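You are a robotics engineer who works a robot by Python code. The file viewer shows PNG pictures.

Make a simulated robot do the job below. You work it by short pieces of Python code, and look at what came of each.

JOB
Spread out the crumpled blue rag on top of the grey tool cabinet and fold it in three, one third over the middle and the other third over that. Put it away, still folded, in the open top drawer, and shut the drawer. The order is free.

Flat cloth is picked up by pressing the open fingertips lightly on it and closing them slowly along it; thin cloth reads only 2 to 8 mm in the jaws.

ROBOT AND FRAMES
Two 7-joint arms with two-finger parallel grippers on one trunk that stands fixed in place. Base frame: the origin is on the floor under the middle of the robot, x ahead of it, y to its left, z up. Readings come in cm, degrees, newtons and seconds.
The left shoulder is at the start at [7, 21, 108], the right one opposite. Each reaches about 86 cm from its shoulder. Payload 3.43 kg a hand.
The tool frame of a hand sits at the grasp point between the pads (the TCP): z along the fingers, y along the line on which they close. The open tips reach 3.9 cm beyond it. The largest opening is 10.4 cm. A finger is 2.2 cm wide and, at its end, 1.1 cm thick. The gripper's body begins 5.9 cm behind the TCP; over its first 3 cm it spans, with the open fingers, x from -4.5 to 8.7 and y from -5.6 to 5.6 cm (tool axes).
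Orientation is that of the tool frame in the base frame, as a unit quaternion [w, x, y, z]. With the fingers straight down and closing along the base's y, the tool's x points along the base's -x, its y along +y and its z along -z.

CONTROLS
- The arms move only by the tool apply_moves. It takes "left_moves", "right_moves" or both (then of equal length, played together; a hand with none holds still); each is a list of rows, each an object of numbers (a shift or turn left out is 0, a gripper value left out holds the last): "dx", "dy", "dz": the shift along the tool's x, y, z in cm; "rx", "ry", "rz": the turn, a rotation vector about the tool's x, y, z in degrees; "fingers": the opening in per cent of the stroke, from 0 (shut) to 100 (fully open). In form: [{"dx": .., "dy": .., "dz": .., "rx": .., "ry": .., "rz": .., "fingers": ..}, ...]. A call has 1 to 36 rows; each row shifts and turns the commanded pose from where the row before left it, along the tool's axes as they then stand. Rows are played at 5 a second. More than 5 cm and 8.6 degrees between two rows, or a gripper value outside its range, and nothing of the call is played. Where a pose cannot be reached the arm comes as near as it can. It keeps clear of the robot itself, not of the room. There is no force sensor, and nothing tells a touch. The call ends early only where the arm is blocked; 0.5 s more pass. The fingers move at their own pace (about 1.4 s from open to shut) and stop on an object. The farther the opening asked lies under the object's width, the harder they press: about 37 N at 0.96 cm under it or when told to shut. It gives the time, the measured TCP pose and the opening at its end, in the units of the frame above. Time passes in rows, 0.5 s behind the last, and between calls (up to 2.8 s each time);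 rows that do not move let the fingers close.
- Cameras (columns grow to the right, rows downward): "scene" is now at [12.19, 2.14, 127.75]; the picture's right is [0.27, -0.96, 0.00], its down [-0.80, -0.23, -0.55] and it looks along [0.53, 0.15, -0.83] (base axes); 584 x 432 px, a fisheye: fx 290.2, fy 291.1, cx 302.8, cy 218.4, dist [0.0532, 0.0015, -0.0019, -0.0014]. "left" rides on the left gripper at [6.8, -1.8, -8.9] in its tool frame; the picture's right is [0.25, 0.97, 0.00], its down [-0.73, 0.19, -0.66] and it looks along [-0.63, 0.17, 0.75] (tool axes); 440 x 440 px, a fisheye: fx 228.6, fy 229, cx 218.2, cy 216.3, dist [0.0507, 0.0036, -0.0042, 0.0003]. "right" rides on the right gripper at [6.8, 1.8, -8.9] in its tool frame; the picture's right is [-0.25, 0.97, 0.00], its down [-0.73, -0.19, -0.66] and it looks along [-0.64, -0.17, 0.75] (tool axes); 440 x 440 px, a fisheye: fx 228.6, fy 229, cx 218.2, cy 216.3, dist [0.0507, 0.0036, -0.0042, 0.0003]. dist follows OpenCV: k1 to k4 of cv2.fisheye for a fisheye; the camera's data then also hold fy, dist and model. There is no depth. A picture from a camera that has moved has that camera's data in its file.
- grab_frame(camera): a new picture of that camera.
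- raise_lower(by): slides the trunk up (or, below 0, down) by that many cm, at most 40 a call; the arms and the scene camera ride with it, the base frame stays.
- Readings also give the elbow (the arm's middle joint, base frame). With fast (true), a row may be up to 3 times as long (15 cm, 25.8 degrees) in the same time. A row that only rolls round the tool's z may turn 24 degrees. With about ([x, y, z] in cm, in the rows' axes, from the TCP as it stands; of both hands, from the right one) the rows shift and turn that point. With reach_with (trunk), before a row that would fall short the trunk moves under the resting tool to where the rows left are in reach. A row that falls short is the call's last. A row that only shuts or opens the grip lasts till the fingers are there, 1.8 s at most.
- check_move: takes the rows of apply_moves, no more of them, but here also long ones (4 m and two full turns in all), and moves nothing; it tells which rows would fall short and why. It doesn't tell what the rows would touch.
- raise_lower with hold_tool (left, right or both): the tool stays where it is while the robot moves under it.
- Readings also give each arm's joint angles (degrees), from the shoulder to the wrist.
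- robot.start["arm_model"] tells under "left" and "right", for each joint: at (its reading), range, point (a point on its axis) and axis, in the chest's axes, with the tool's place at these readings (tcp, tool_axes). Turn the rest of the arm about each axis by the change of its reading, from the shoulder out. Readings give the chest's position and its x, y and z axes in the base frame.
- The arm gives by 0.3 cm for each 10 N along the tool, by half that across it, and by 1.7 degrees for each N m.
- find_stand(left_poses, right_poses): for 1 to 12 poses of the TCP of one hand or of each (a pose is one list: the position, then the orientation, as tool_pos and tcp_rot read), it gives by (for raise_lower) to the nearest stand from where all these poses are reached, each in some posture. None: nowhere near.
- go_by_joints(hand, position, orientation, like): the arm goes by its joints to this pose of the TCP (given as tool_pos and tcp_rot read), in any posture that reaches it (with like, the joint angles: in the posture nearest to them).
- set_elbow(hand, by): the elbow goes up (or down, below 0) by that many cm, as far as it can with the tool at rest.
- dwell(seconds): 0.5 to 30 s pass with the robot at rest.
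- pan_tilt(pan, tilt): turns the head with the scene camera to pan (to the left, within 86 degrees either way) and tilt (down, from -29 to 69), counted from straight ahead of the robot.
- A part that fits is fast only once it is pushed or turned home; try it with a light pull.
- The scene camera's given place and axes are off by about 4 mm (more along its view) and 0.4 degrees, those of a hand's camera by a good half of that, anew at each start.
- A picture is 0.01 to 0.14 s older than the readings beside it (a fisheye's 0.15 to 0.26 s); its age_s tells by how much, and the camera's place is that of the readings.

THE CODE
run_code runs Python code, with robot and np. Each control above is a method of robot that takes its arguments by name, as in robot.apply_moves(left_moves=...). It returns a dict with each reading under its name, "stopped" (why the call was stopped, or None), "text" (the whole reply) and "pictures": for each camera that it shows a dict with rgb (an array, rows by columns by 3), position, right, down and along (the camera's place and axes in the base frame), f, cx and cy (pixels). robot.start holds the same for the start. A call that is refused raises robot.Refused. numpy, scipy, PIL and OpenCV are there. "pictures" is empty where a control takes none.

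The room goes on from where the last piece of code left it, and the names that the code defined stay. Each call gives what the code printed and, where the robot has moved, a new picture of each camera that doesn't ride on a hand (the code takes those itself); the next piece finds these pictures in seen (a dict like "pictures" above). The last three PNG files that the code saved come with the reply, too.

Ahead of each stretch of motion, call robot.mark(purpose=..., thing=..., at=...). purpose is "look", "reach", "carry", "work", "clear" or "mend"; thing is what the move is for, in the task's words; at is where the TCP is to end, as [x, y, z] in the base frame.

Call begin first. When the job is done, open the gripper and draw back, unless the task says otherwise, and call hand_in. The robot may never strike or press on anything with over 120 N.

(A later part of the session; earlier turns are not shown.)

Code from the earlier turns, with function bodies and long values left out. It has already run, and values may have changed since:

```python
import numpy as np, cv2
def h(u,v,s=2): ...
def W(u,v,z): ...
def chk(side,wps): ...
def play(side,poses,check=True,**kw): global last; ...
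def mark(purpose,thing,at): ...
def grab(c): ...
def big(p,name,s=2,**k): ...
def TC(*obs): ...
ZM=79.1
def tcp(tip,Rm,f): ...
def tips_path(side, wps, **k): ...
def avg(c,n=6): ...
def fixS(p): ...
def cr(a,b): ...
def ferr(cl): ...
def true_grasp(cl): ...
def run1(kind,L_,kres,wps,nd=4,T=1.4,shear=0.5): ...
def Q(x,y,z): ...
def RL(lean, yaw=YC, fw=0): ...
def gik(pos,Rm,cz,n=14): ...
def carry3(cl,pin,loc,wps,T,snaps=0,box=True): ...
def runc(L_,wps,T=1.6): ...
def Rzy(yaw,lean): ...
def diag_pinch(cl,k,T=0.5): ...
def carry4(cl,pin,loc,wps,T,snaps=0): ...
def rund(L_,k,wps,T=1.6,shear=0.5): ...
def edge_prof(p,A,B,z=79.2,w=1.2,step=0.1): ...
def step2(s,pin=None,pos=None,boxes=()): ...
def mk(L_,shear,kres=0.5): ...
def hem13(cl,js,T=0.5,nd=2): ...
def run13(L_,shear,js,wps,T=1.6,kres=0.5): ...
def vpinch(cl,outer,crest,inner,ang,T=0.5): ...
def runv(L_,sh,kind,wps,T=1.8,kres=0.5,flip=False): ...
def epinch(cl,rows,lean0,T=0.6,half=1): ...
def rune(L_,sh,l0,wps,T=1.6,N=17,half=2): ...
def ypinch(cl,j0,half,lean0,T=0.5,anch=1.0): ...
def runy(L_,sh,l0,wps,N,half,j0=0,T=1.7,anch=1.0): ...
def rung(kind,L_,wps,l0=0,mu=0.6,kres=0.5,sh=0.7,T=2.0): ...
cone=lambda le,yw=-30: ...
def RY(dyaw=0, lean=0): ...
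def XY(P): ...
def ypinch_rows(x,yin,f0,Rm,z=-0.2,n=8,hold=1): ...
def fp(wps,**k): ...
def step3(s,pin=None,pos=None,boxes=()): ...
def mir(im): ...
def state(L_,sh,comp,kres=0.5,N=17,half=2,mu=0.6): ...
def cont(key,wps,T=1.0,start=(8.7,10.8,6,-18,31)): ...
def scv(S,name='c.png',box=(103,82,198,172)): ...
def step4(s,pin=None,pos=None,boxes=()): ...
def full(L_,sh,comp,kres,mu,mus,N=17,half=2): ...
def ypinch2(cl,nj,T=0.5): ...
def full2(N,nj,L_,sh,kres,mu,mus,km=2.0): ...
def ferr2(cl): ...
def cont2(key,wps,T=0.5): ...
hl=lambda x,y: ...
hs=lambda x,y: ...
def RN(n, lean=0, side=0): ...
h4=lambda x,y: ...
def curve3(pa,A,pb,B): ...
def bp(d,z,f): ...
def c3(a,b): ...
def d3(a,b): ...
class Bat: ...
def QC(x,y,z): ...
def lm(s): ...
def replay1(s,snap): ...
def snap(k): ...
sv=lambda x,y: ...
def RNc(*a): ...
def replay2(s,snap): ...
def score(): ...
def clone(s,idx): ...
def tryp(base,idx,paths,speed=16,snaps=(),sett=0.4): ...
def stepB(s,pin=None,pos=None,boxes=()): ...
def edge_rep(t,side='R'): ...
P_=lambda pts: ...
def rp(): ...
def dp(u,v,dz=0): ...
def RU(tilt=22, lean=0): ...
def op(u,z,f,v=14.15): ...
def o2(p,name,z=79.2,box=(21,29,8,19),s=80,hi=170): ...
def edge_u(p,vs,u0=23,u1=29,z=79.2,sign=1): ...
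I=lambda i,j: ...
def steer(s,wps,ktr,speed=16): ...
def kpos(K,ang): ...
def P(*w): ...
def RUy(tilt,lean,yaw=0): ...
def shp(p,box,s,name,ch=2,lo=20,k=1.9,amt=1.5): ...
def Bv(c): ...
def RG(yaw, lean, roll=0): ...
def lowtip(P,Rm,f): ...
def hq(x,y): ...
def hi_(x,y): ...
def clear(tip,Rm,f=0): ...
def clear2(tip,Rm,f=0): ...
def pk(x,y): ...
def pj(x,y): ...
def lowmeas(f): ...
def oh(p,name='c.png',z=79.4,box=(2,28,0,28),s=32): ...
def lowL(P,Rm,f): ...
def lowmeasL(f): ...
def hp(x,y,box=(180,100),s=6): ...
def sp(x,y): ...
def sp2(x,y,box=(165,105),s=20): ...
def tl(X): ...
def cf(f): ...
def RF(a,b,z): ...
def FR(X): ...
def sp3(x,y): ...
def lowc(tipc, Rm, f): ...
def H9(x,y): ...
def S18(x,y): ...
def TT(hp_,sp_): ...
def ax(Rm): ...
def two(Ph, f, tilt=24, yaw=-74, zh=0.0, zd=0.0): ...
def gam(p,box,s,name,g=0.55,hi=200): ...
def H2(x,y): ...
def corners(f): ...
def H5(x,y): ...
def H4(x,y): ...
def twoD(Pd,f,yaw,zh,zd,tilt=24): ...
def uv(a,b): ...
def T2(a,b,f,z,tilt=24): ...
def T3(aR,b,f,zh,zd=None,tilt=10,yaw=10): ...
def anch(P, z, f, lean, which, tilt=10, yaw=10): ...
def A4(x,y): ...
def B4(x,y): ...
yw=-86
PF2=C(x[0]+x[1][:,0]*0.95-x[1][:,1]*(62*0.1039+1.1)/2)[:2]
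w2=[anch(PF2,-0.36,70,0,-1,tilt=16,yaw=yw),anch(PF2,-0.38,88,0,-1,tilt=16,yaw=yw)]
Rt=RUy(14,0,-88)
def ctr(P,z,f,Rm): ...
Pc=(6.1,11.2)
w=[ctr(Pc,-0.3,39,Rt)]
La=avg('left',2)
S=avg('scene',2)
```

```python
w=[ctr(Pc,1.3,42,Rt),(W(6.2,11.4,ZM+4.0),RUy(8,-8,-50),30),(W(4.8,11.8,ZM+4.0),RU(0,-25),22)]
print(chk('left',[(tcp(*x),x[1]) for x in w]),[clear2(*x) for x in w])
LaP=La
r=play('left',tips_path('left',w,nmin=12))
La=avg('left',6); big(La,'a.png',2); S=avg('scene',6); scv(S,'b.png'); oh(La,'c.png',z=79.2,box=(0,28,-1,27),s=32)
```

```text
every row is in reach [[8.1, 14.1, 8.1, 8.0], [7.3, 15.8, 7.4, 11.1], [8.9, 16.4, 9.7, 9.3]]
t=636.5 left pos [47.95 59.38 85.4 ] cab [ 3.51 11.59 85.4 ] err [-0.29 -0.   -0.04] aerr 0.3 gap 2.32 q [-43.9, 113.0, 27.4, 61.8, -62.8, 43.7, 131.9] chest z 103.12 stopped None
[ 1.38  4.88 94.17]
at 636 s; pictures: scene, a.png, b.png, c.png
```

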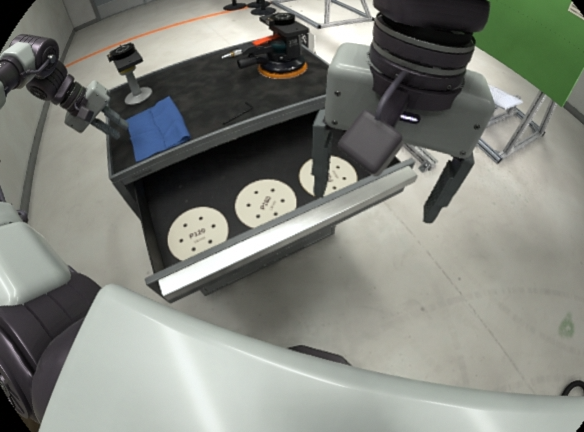

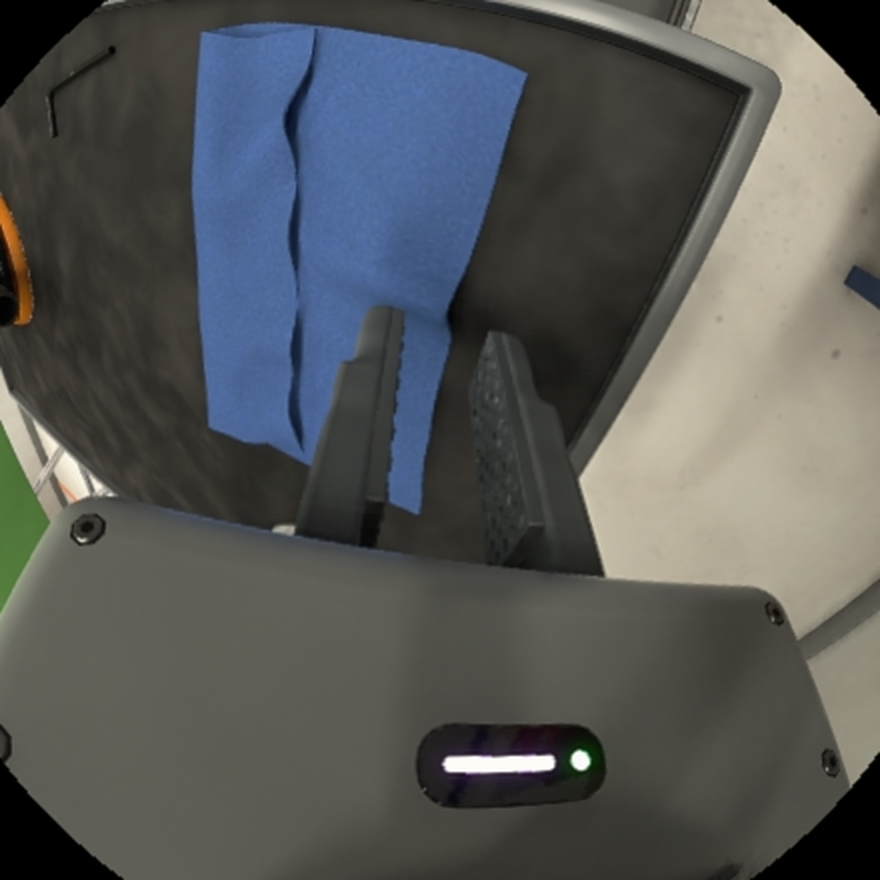

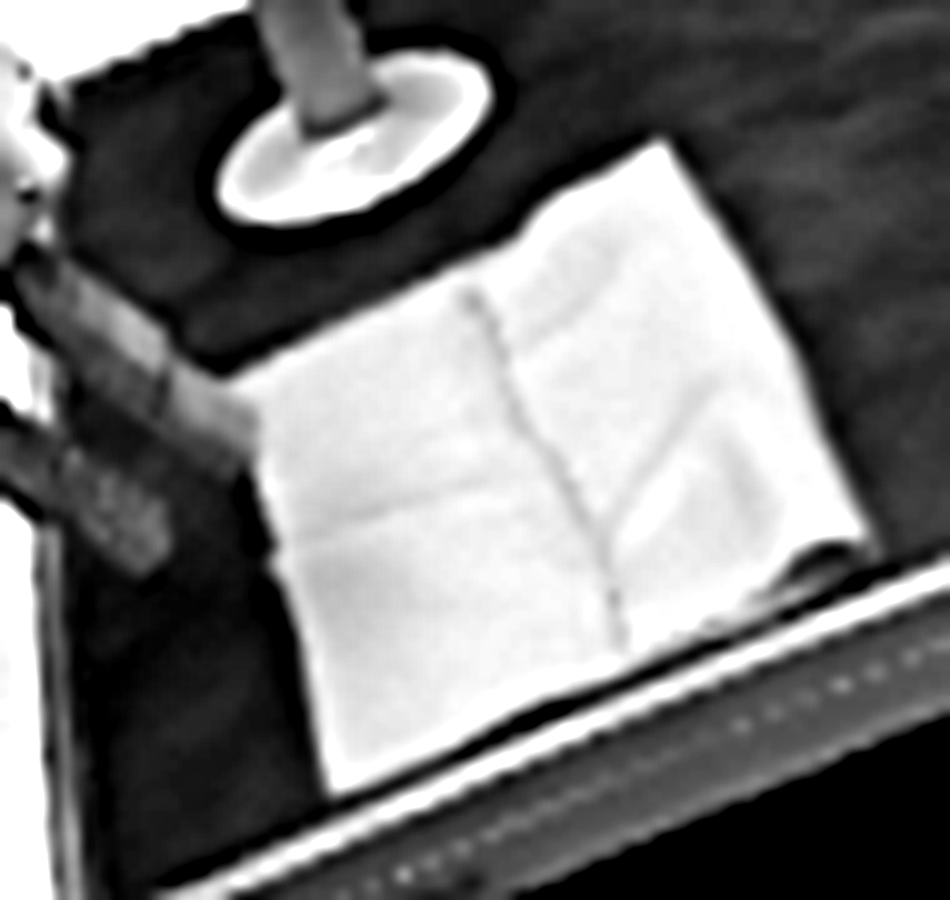

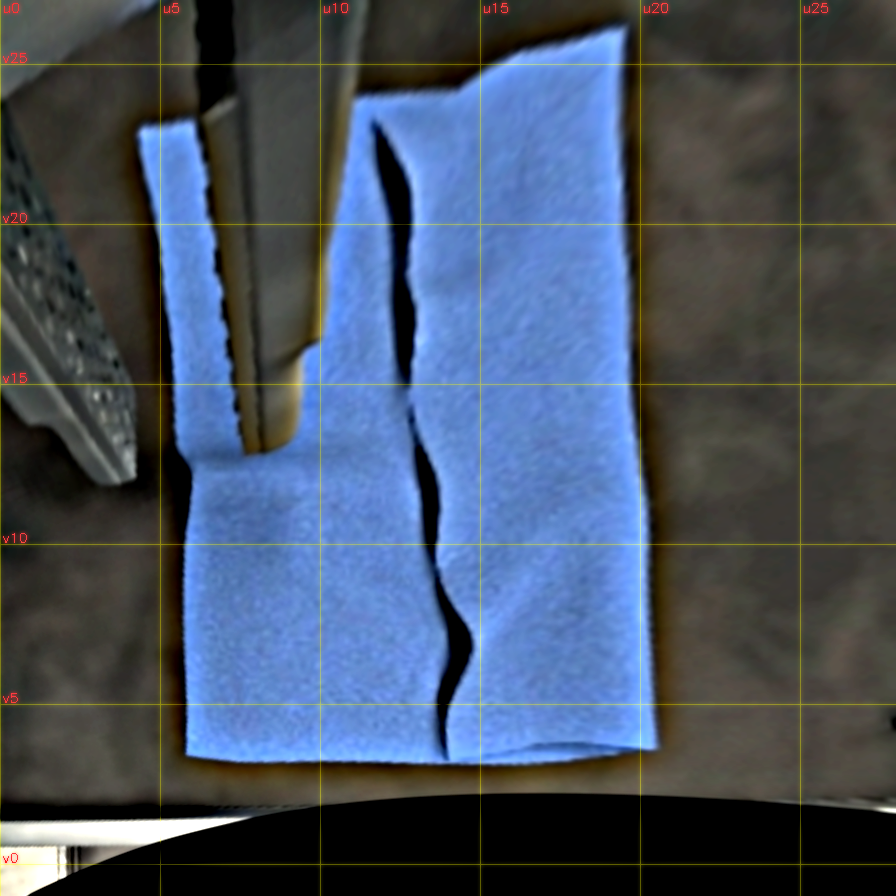

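```python
Sf=fixS(S)
gam(La,(190,120,260,200),11,'a.png',g=0.7); shp(S,(115,118,155,158),22,'b.png')
for a in [(448,320)]:
    for b in [(277,553),(280,560)]:
        X,e=TC((La,*h(*a)),(Sf,*sp(*b))); print(np.round(X-[0,0,ZM],2),e)
X,e=TC((La,*h(527,74)),(Sf,*sp(333,797))); print('K0',np.round(X-[0,0,ZM],2),e)
```

```text
[ 5.48 11.75  1.46] [0.07, 0.07]
[ 5.49 11.82  1.22] [0.01, 0.01]
K0 [5.71 3.41 0.1 ] [0.09, 0.09]
at 636 s; pictures: a.png, b.png
```

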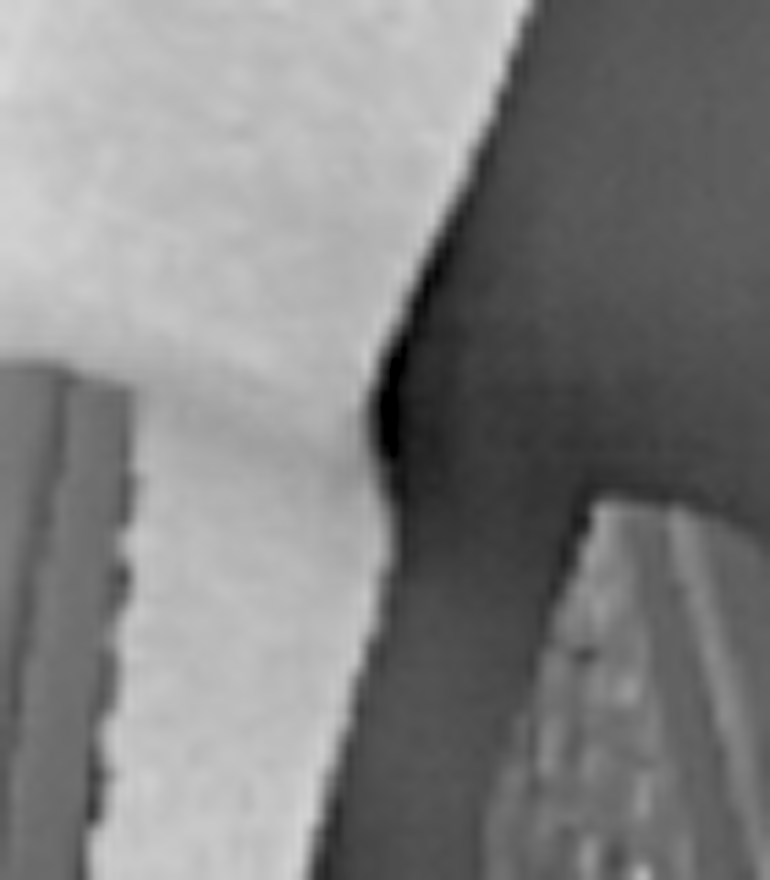

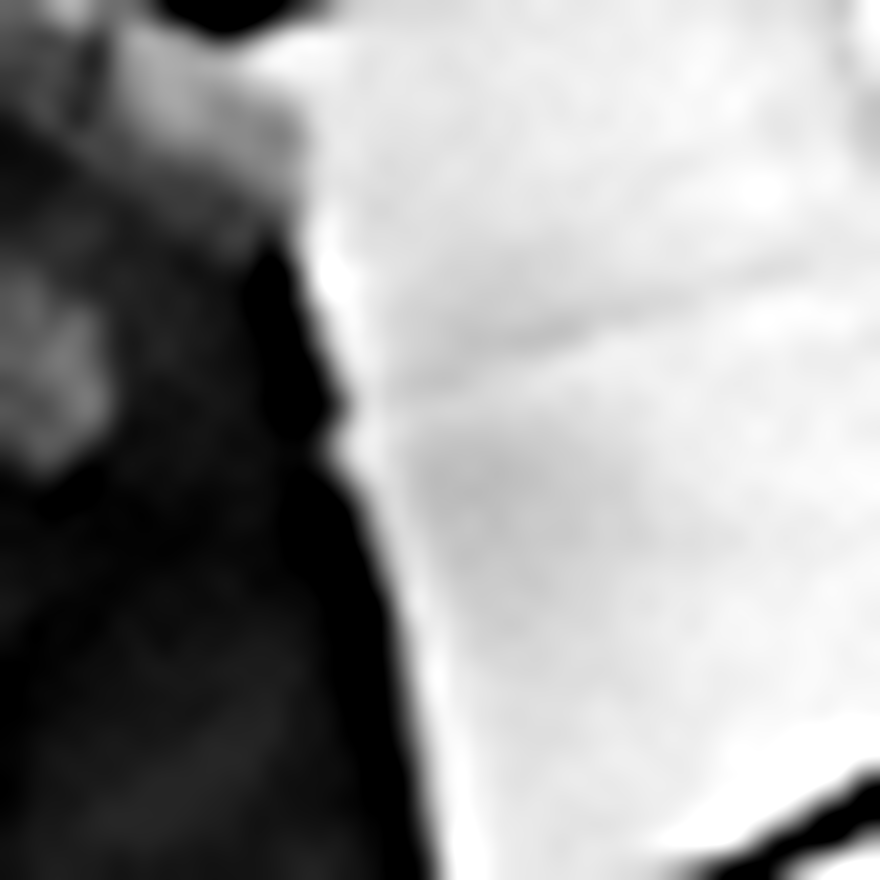

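```python
mark('reach','blue rag',W(5.9,11.9,ZM+2.6))
Rv=RU(0,-5)
w=[lowL((5.0,11.95,2.2),RU(0,-8),17),lowL((5.1,11.95,-0.02),Rv,17)]
print(chk('left',[(tcp(*x),x[1]) for x in w]))
r=play('left',tips_path('left',w,nmin=8)); print(lowmeasL(17))
La=avg('left',3); gam(La,(170,110,280,220),8,'a.png',g=0.7)
```

```text
every row is in reach
t=638.5 left pos [49.69 58.19 81.58] cab [ 5.58 12.01 81.58] err [-0.09  0.18 -0.06] aerr 0.6 gap 1.83 q [-53.9, 124.7, 26.2, 63.5, -63.4, 35.0, 140.1] chest z 103.12 stopped None
[ 4.93 12.03 -0.09]
at 639 s; pictures: scene, a.png
```

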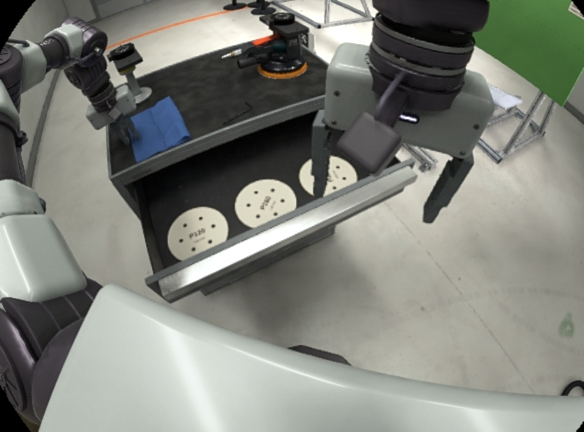

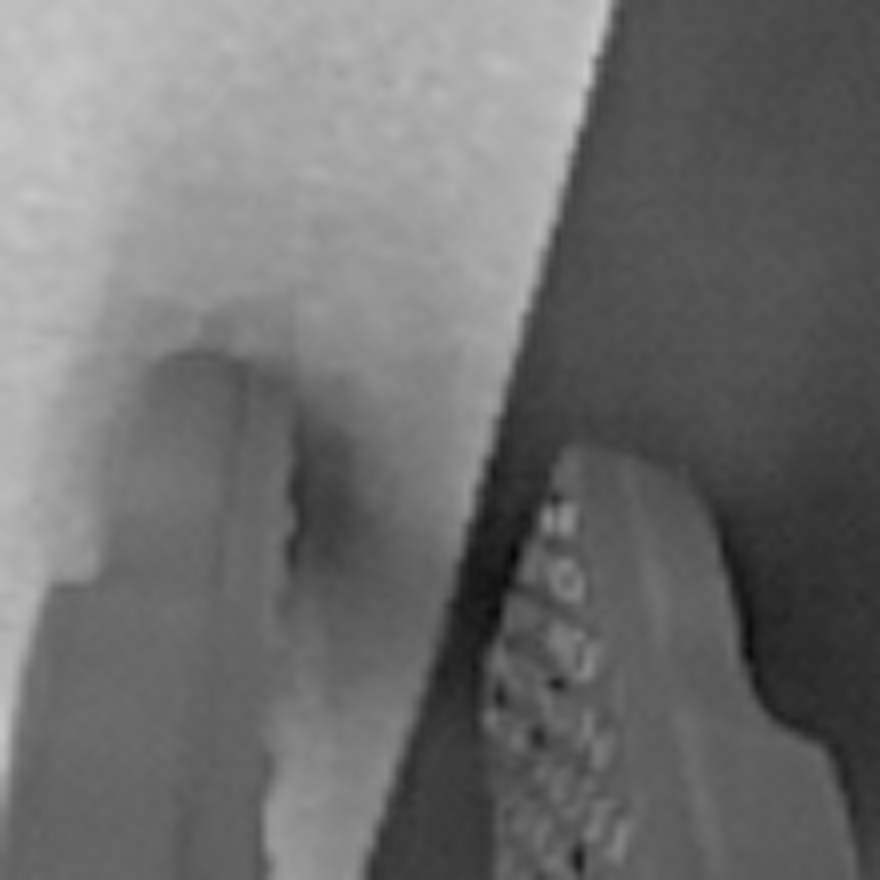

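```python
S=avg('scene',6); scv(S,'b.png'); La=avg('left',5); big(La,'a.png',2); oh(La,'c.png',z=79.2,box=(0,28,-1,27),s=32)
```

```text
[ 6.65  5.01 90.83]
at 639 s; pictures: b.png, a.png, c.png
```

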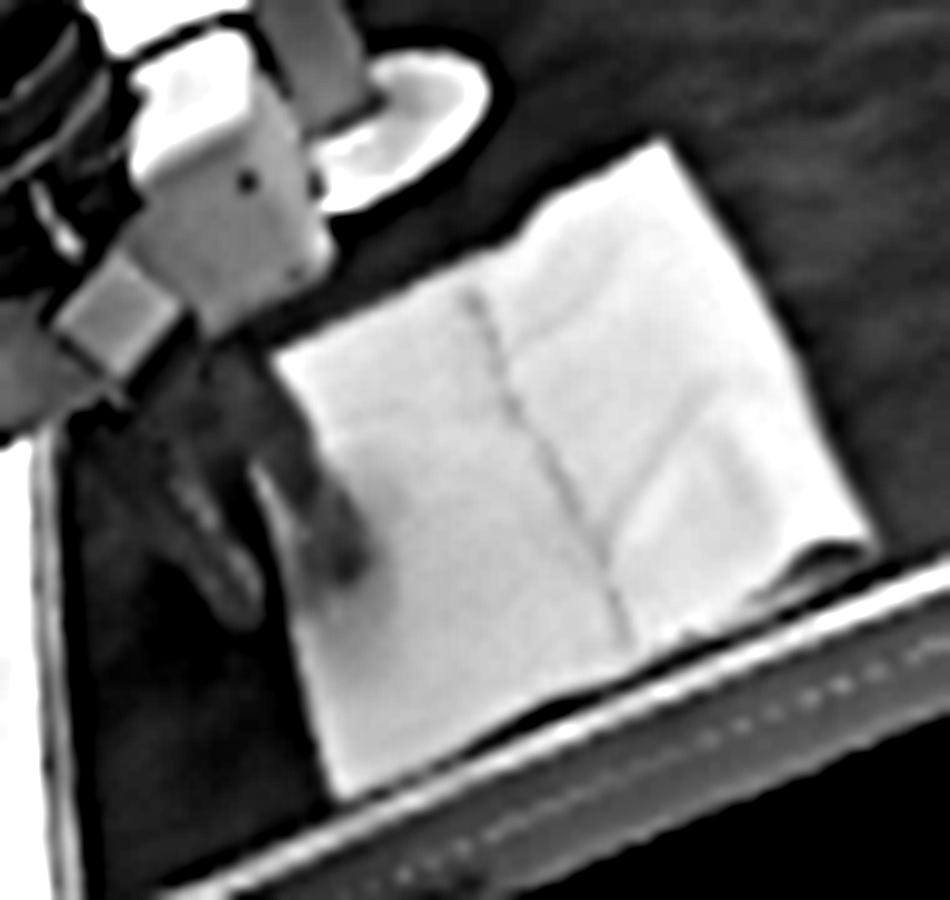

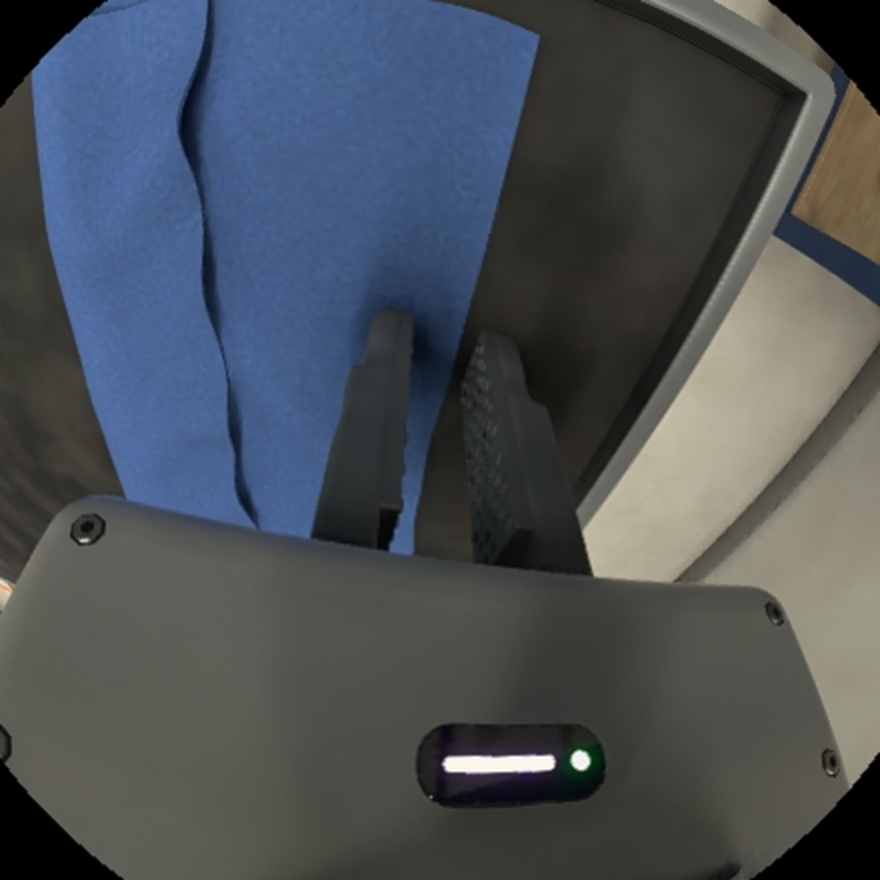

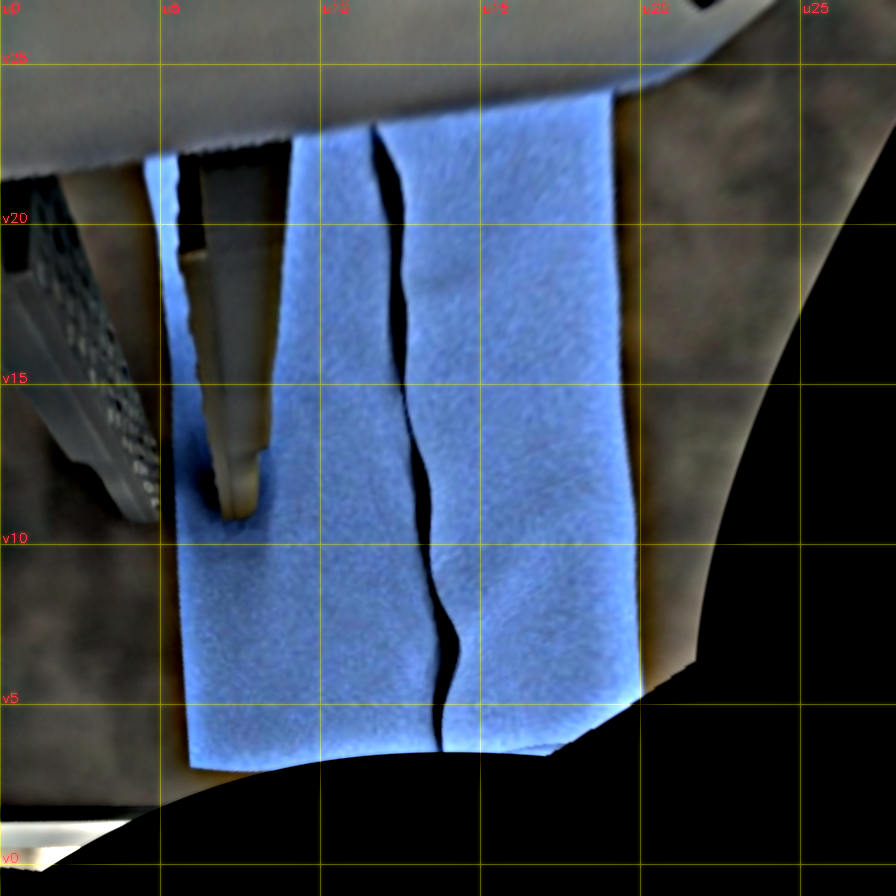

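```python
mark('mend','blue rag',W(9.0,11.3,ZM+2.4))
def pads(uR,v,f,zR,dz=0.13,yaw=2):
    g=f*0.1039; lean=-np.degrees(np.arctan(dz/(g+1.1)))
    Rm=RUy(0,lean,yaw)
    return (W(uR,v,ZM+zR)+Rm[:,1]*g/2,Rm,f)
w=[lowL((5.0,11.8,0.7),RU(0,-4),22),pads(9.35,11.3,42,0.7),pads(9.35,11.3,42,-0.18)]
print(chk('left',[(tcp(*x),x[1]) for x in w]))
r=play('left',tips_path('left',w,nmin=7)); print(lowmeasL(42))
La=grab('left'); gam(La,(160,100,290,230),7,'a.png',g=0.7)
w=[pads(9.35,11.3,22,-0.2)]
r=play('left',tips_path('left',w,nmin=7)); print(lowmeasL(22))
La=grab('left'); gam(La,(160,100,290,230),7,'b.png',g=0.7); S=grab('scene'); scv(S,'c.png')
```

```text
every row is in reach
t=640.2 left pos [50.01 56.54 81.92] cab [ 6.98 11.09 81.92] err [-0.18 -0.01  0.13] aerr 0.4 gap 4.36 q [-54.6, 127.3, 27.1, 65.4, -65.6, 33.0, 144.9] chest z 103.14 stopped None
[ 4.88 11.03 -0.16]
t=642.0 left pos [50.69 55.79 81.64] cab [ 7.99 11.05 81.64] err [-0.23 -0.06  0.21] aerr 0.4 gap 2.32 q [-55.6, 127.6, 28.2, 65.5, -64.7, 32.9, 146.2] chest z 103.13 stopped None
[ 6.96 11.03 -0.09]
at 642 s; pictures: scene, a.png, b.png, c.png
```

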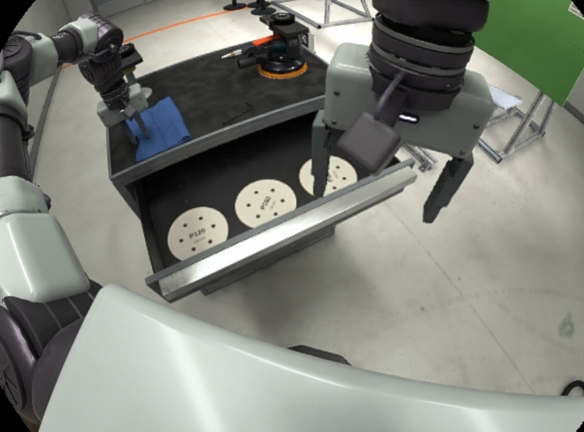

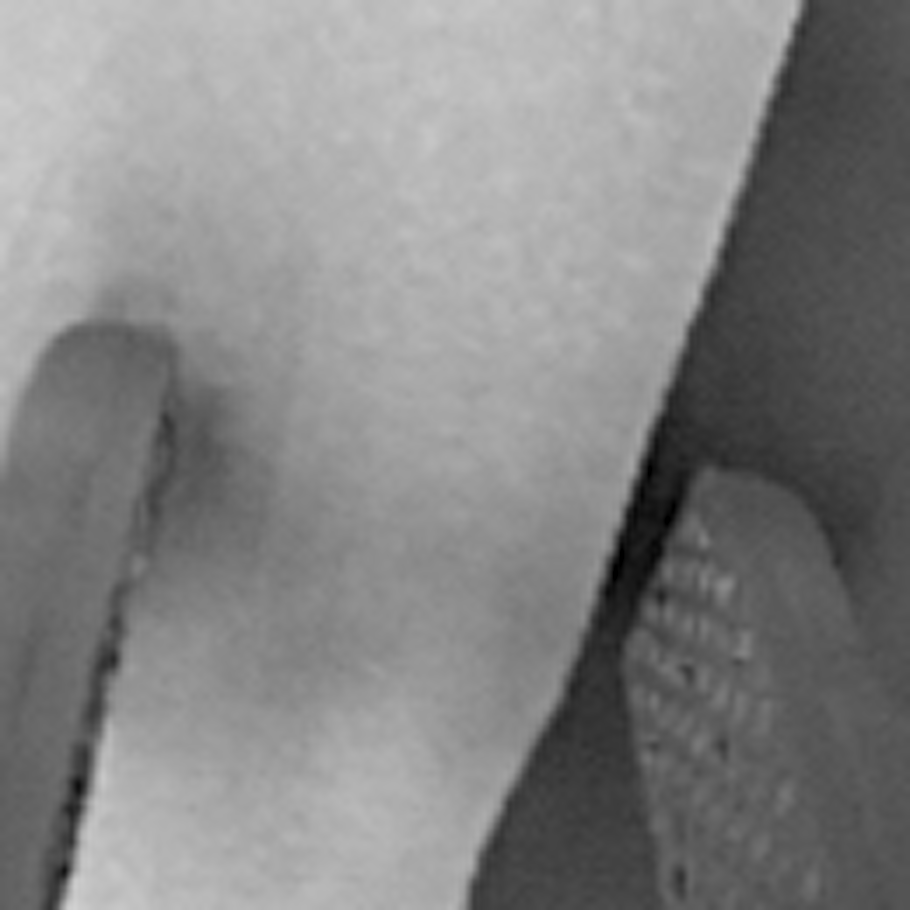

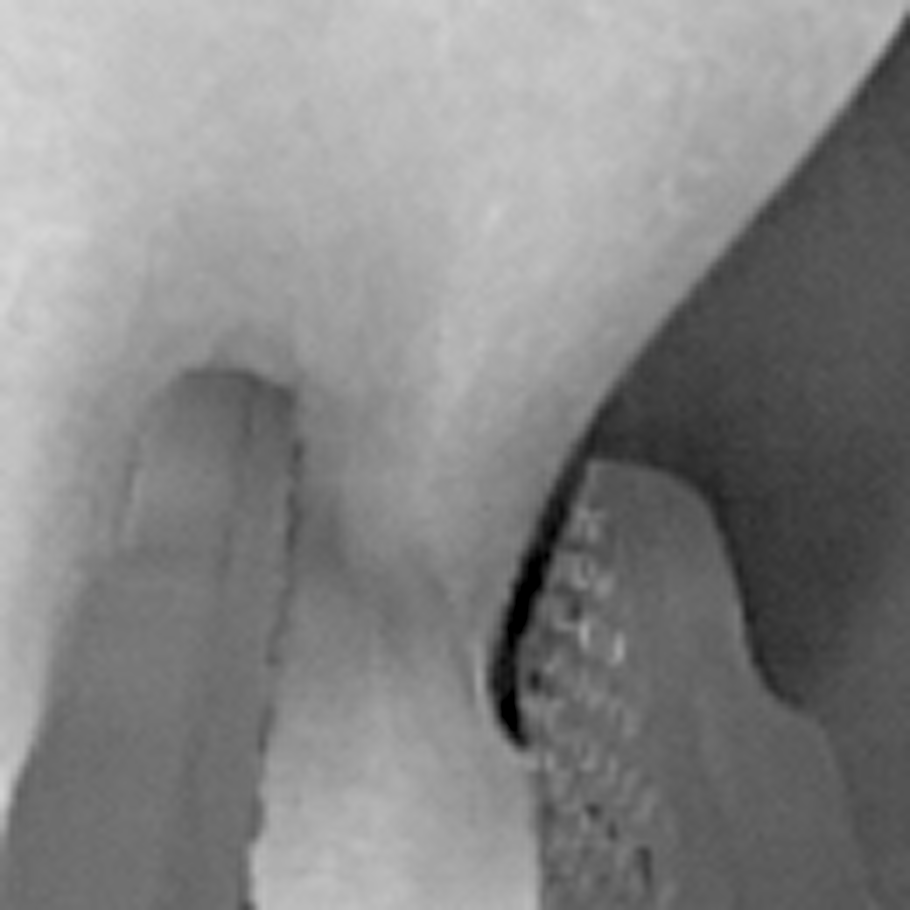

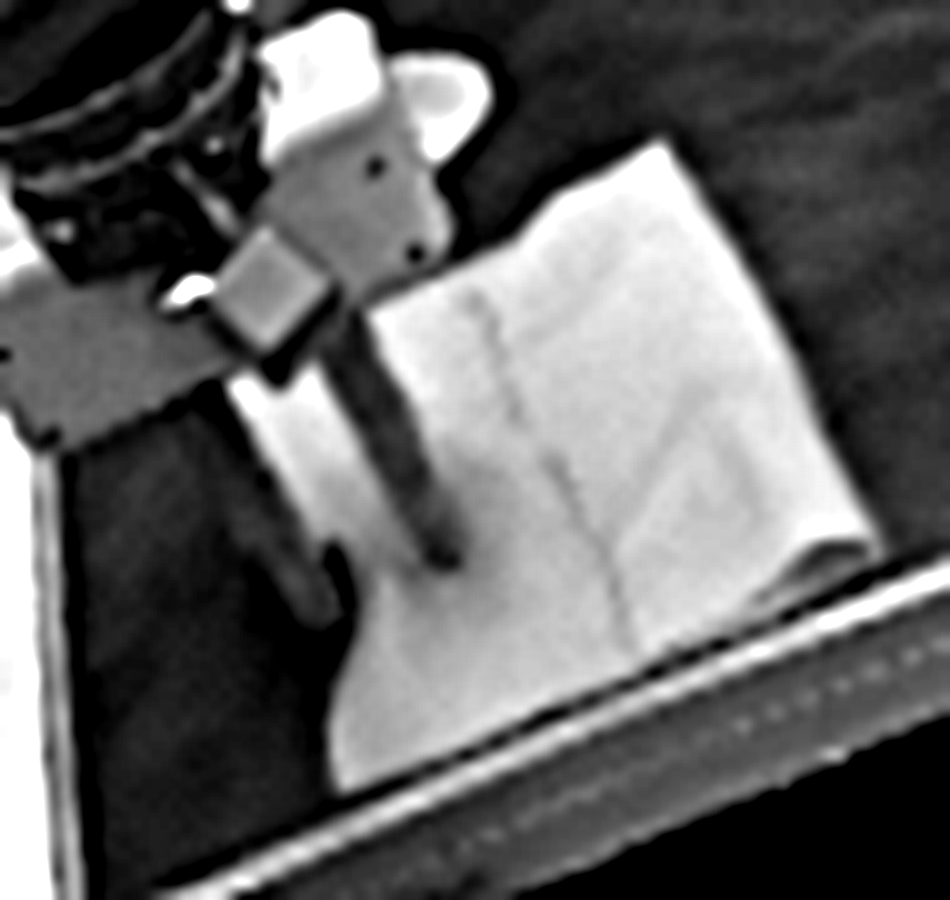

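```python
w=[pads(9.35,11.3,8,-0.15,dz=0.1),pads(9.25,11.3,0,0.0,dz=0.03)]
ps=tips_path('left',w,nmin=7); ps=ps+[ps[-1]]*2
r=play('left',ps); print(lowmeasL(0))
La=grab('left'); gam(La,(160,100,290,230),7,'b.png',g=0.7); S=grab('scene'); scv(S,'c.png'); big(La,'a.png',2)
```

```text
t=643.9 left pos [51.41 55.13 81.31] cab [ 8.97 11.1  81.31] err [-0.29  0.02  0.  ] aerr 0.8 gap 0.23 q [-56.7, 128.8, 29.0, 65.4, -64.2, 32.8, 147.5] chest z 103.13 stopped None
[9.060e+00 1.112e+01 1.000e-02]
at 644 s; pictures: scene, b.png, c.png, a.png
```

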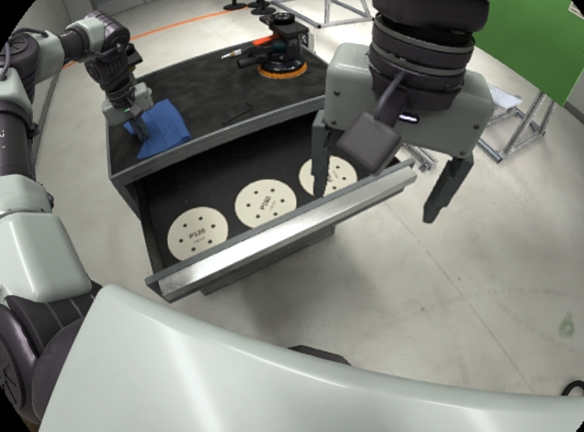

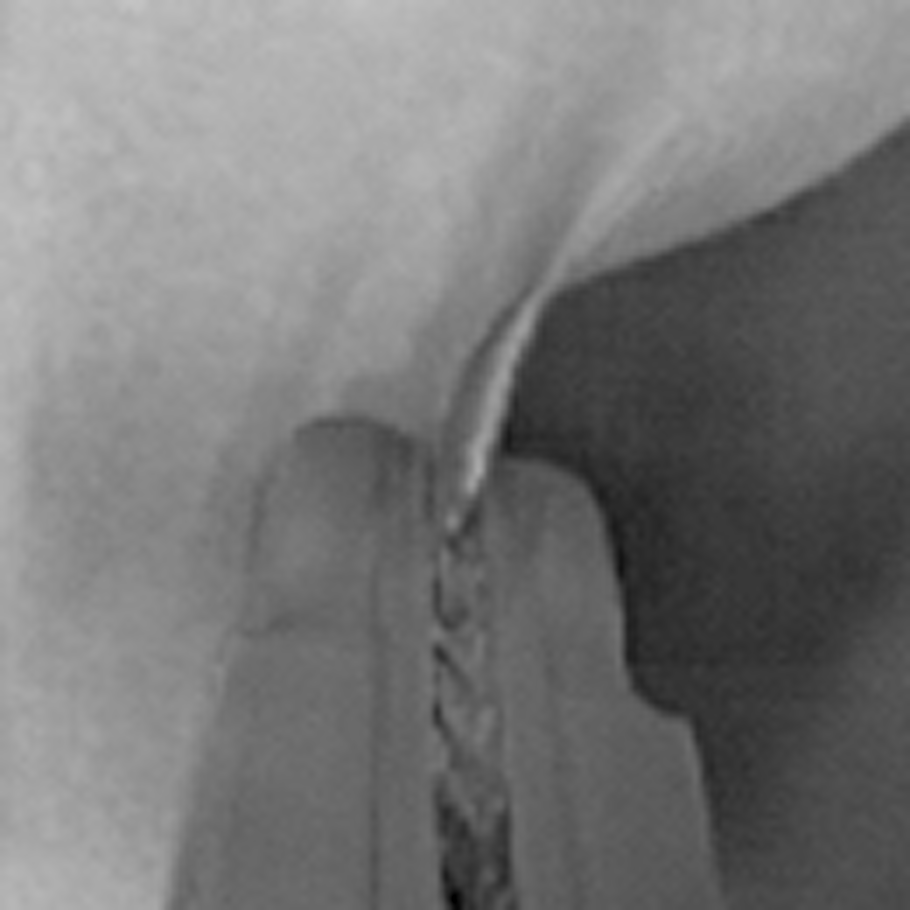

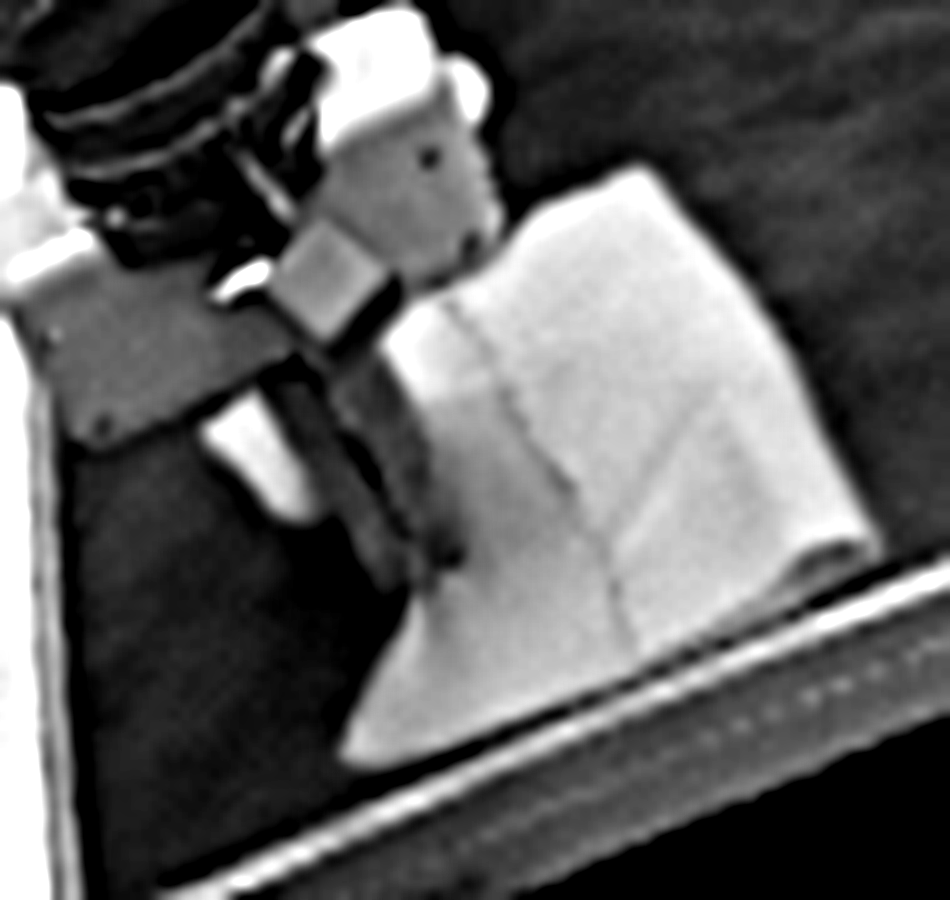

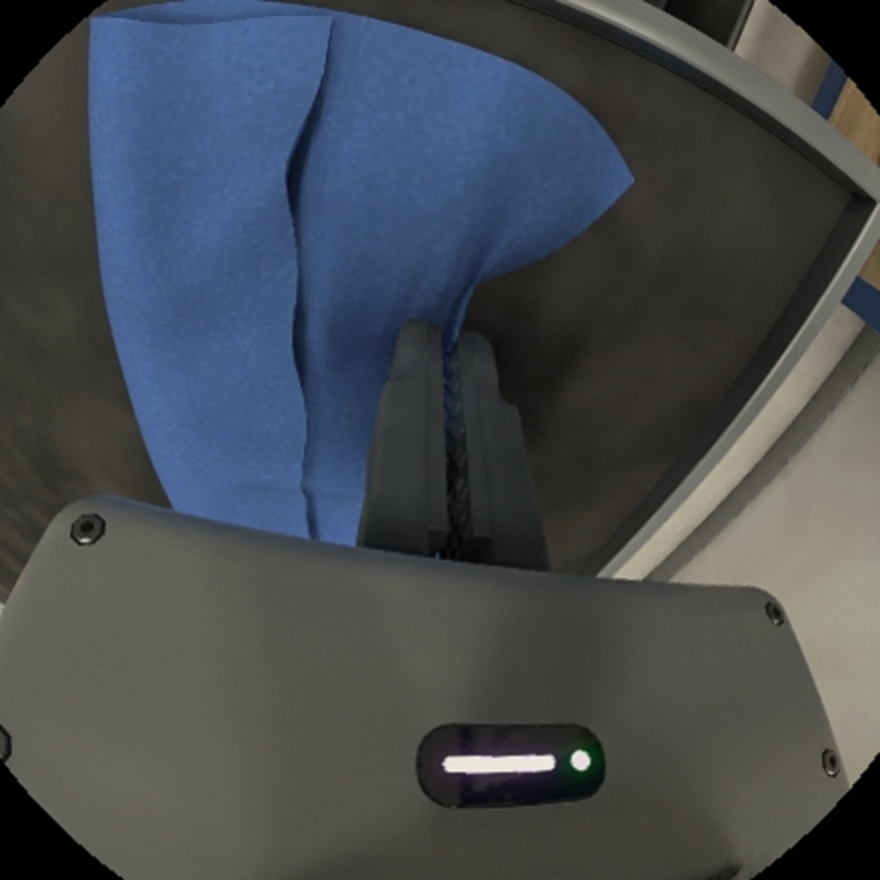

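```python
w=[pads(9.3,11.3,15,0.05,dz=0),pads(9.3,11.3,42,0.1,dz=0),pads(9.0,11.3,50,1.8,dz=0),(W(6.9,11.2,ZM+3.6),RUy(8,0,-45),60),ctr((5.9,11.2),3.2,68,Rt)]
print(chk('left',[(tcp(*x),x[1]) for x in w]))
r=play('left',tips_path('left',w[:2],nmin=5))
r=play('left',tips_path('left',w[2:],nmin=12))
La=avg('left',4); big(La,'a.png',2); S=avg('scene',4); scv(S,'b.png'); oh(La,'c.png',z=79.2,box=(0,28,-1,27),s=32)
```

```text
every row is in reach
t=645.3 left pos [50.05 56.58 82.12] cab [ 6.98 11.14 82.12] err [-0.16  0.04  0.  ] aerr 0.7 gap 4.35 q [-54.6, 128.3, 26.5, 65.0, -66.2, 33.1, 144.9] chest z 103.13 stopped None
t=648.9 left pos [49.25 56.99 85.64] cab [ 6.13 10.86 85.64] err [-0.17 -0.33 -0.15] aerr 0.4 gap 6.95 q [-38.2, 124.8, 7.9, 72.3, -47.7, 43.4, 61.8] chest z 103.13 stopped None
[-2.52  8.73 92.64]
at 649 s; pictures: scene, a.png, b.png, c.png
```

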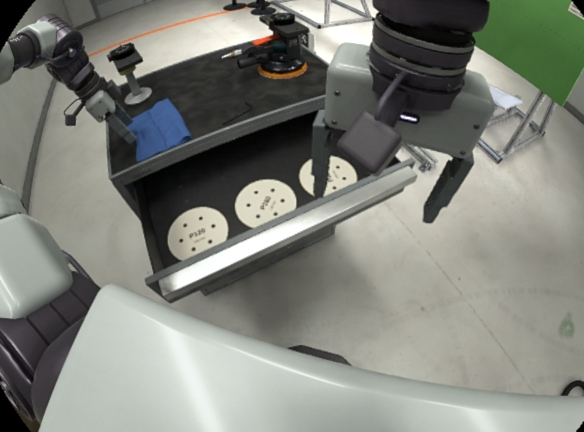

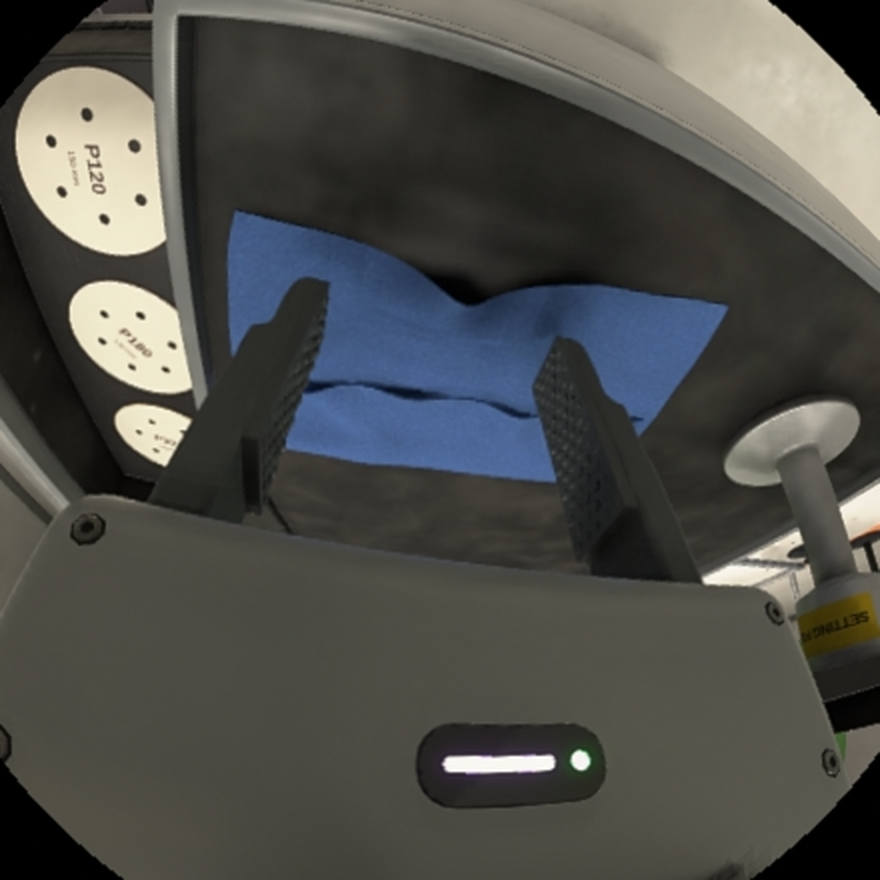

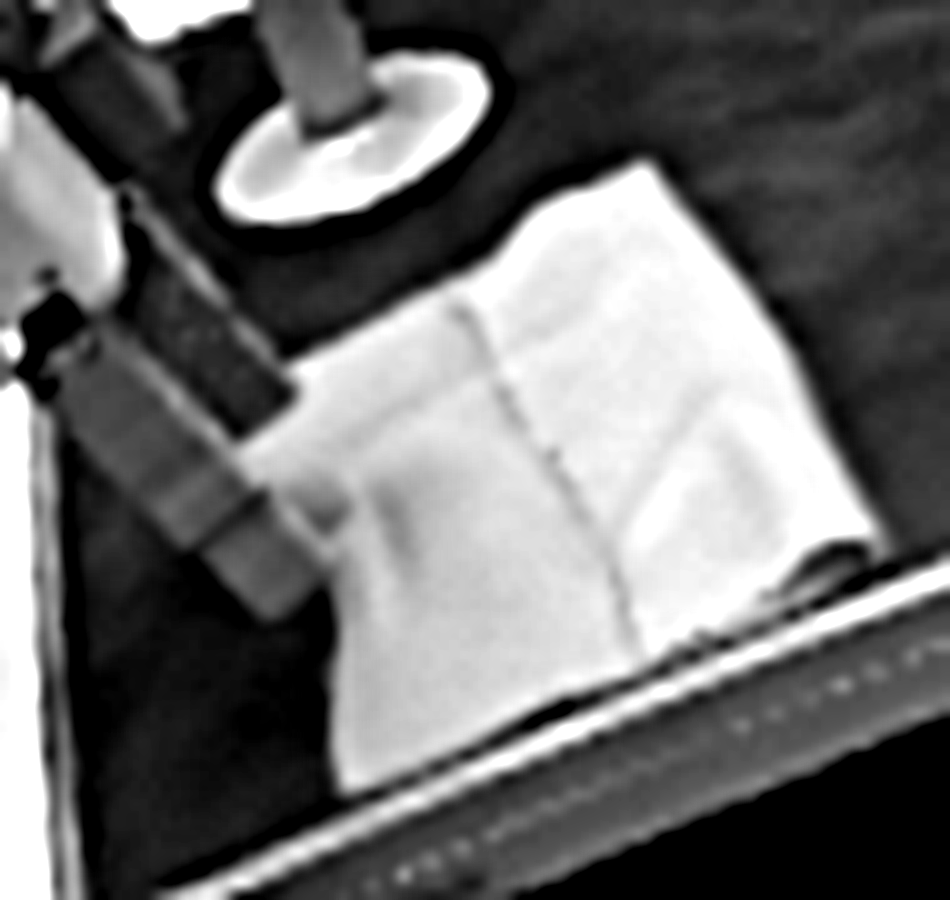

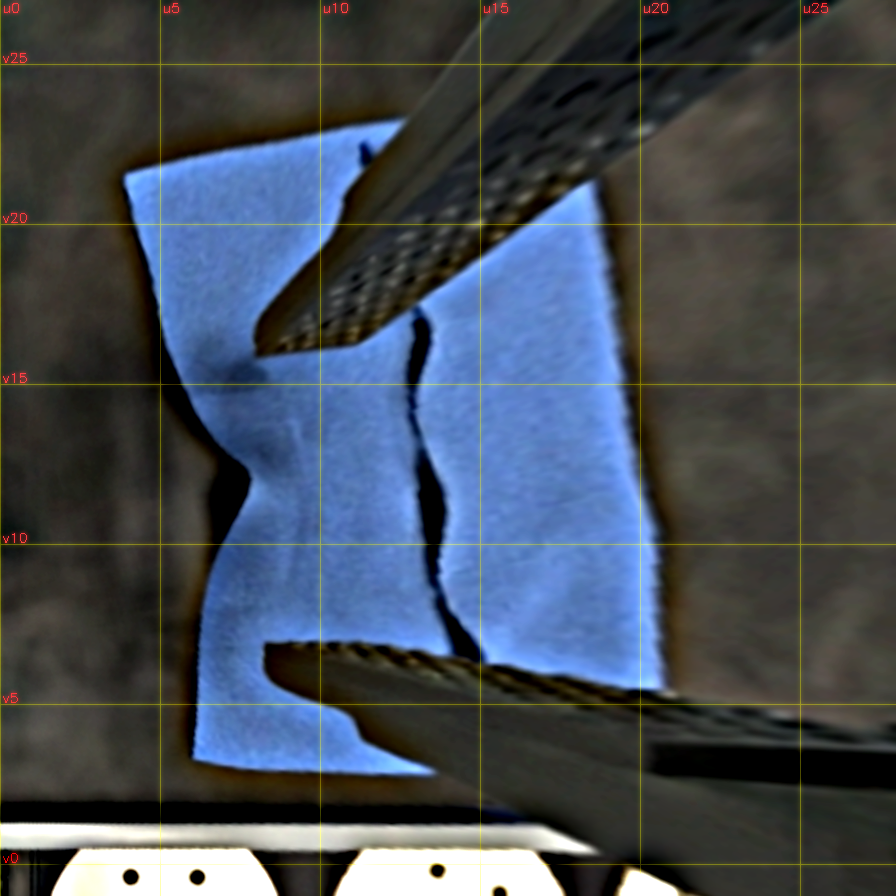

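```python
LaP=La
mark('reach','blue rag',W(6.0,11.6,ZM+3))
w=[(W(5.6,11.3,ZM+3.8),RUy(6,-16,-45),45),lowL((3.4,11.5,2.9),RU(0,-38),32)]
print(chk('left',[(tcp(*x),x[1]) for x in w]),[clear2(*x) for x in w])
r=play('left',tips_path('left',w,nmin=10)); print(lowmeasL(32))
La=avg('left',5); big(La,'a.png',2); gam(La,(160,100,290,230),7,'b.png',g=0.7); S=avg('scene',5); scv(S,'c.png')
```

```text
every row is in reach [[7.9, 15.9, 7.6, 10.3], [10.0, 17.2, 12.0, 7.3]]
t=653.2 left pos [47.27 59.67 85.29] cab [ 2.83 11.31 85.29] err [-0.27  0.    0.1 ] aerr 0.3 gap 3.36 q [-46.1, 104.8, 36.0, 59.8, -62.9, 47.7, 126.6] chest z 103.09 stopped None
[ 3.22 11.32  3.  ]
at 653 s; pictures: scene, a.png, b.png, c.png
```

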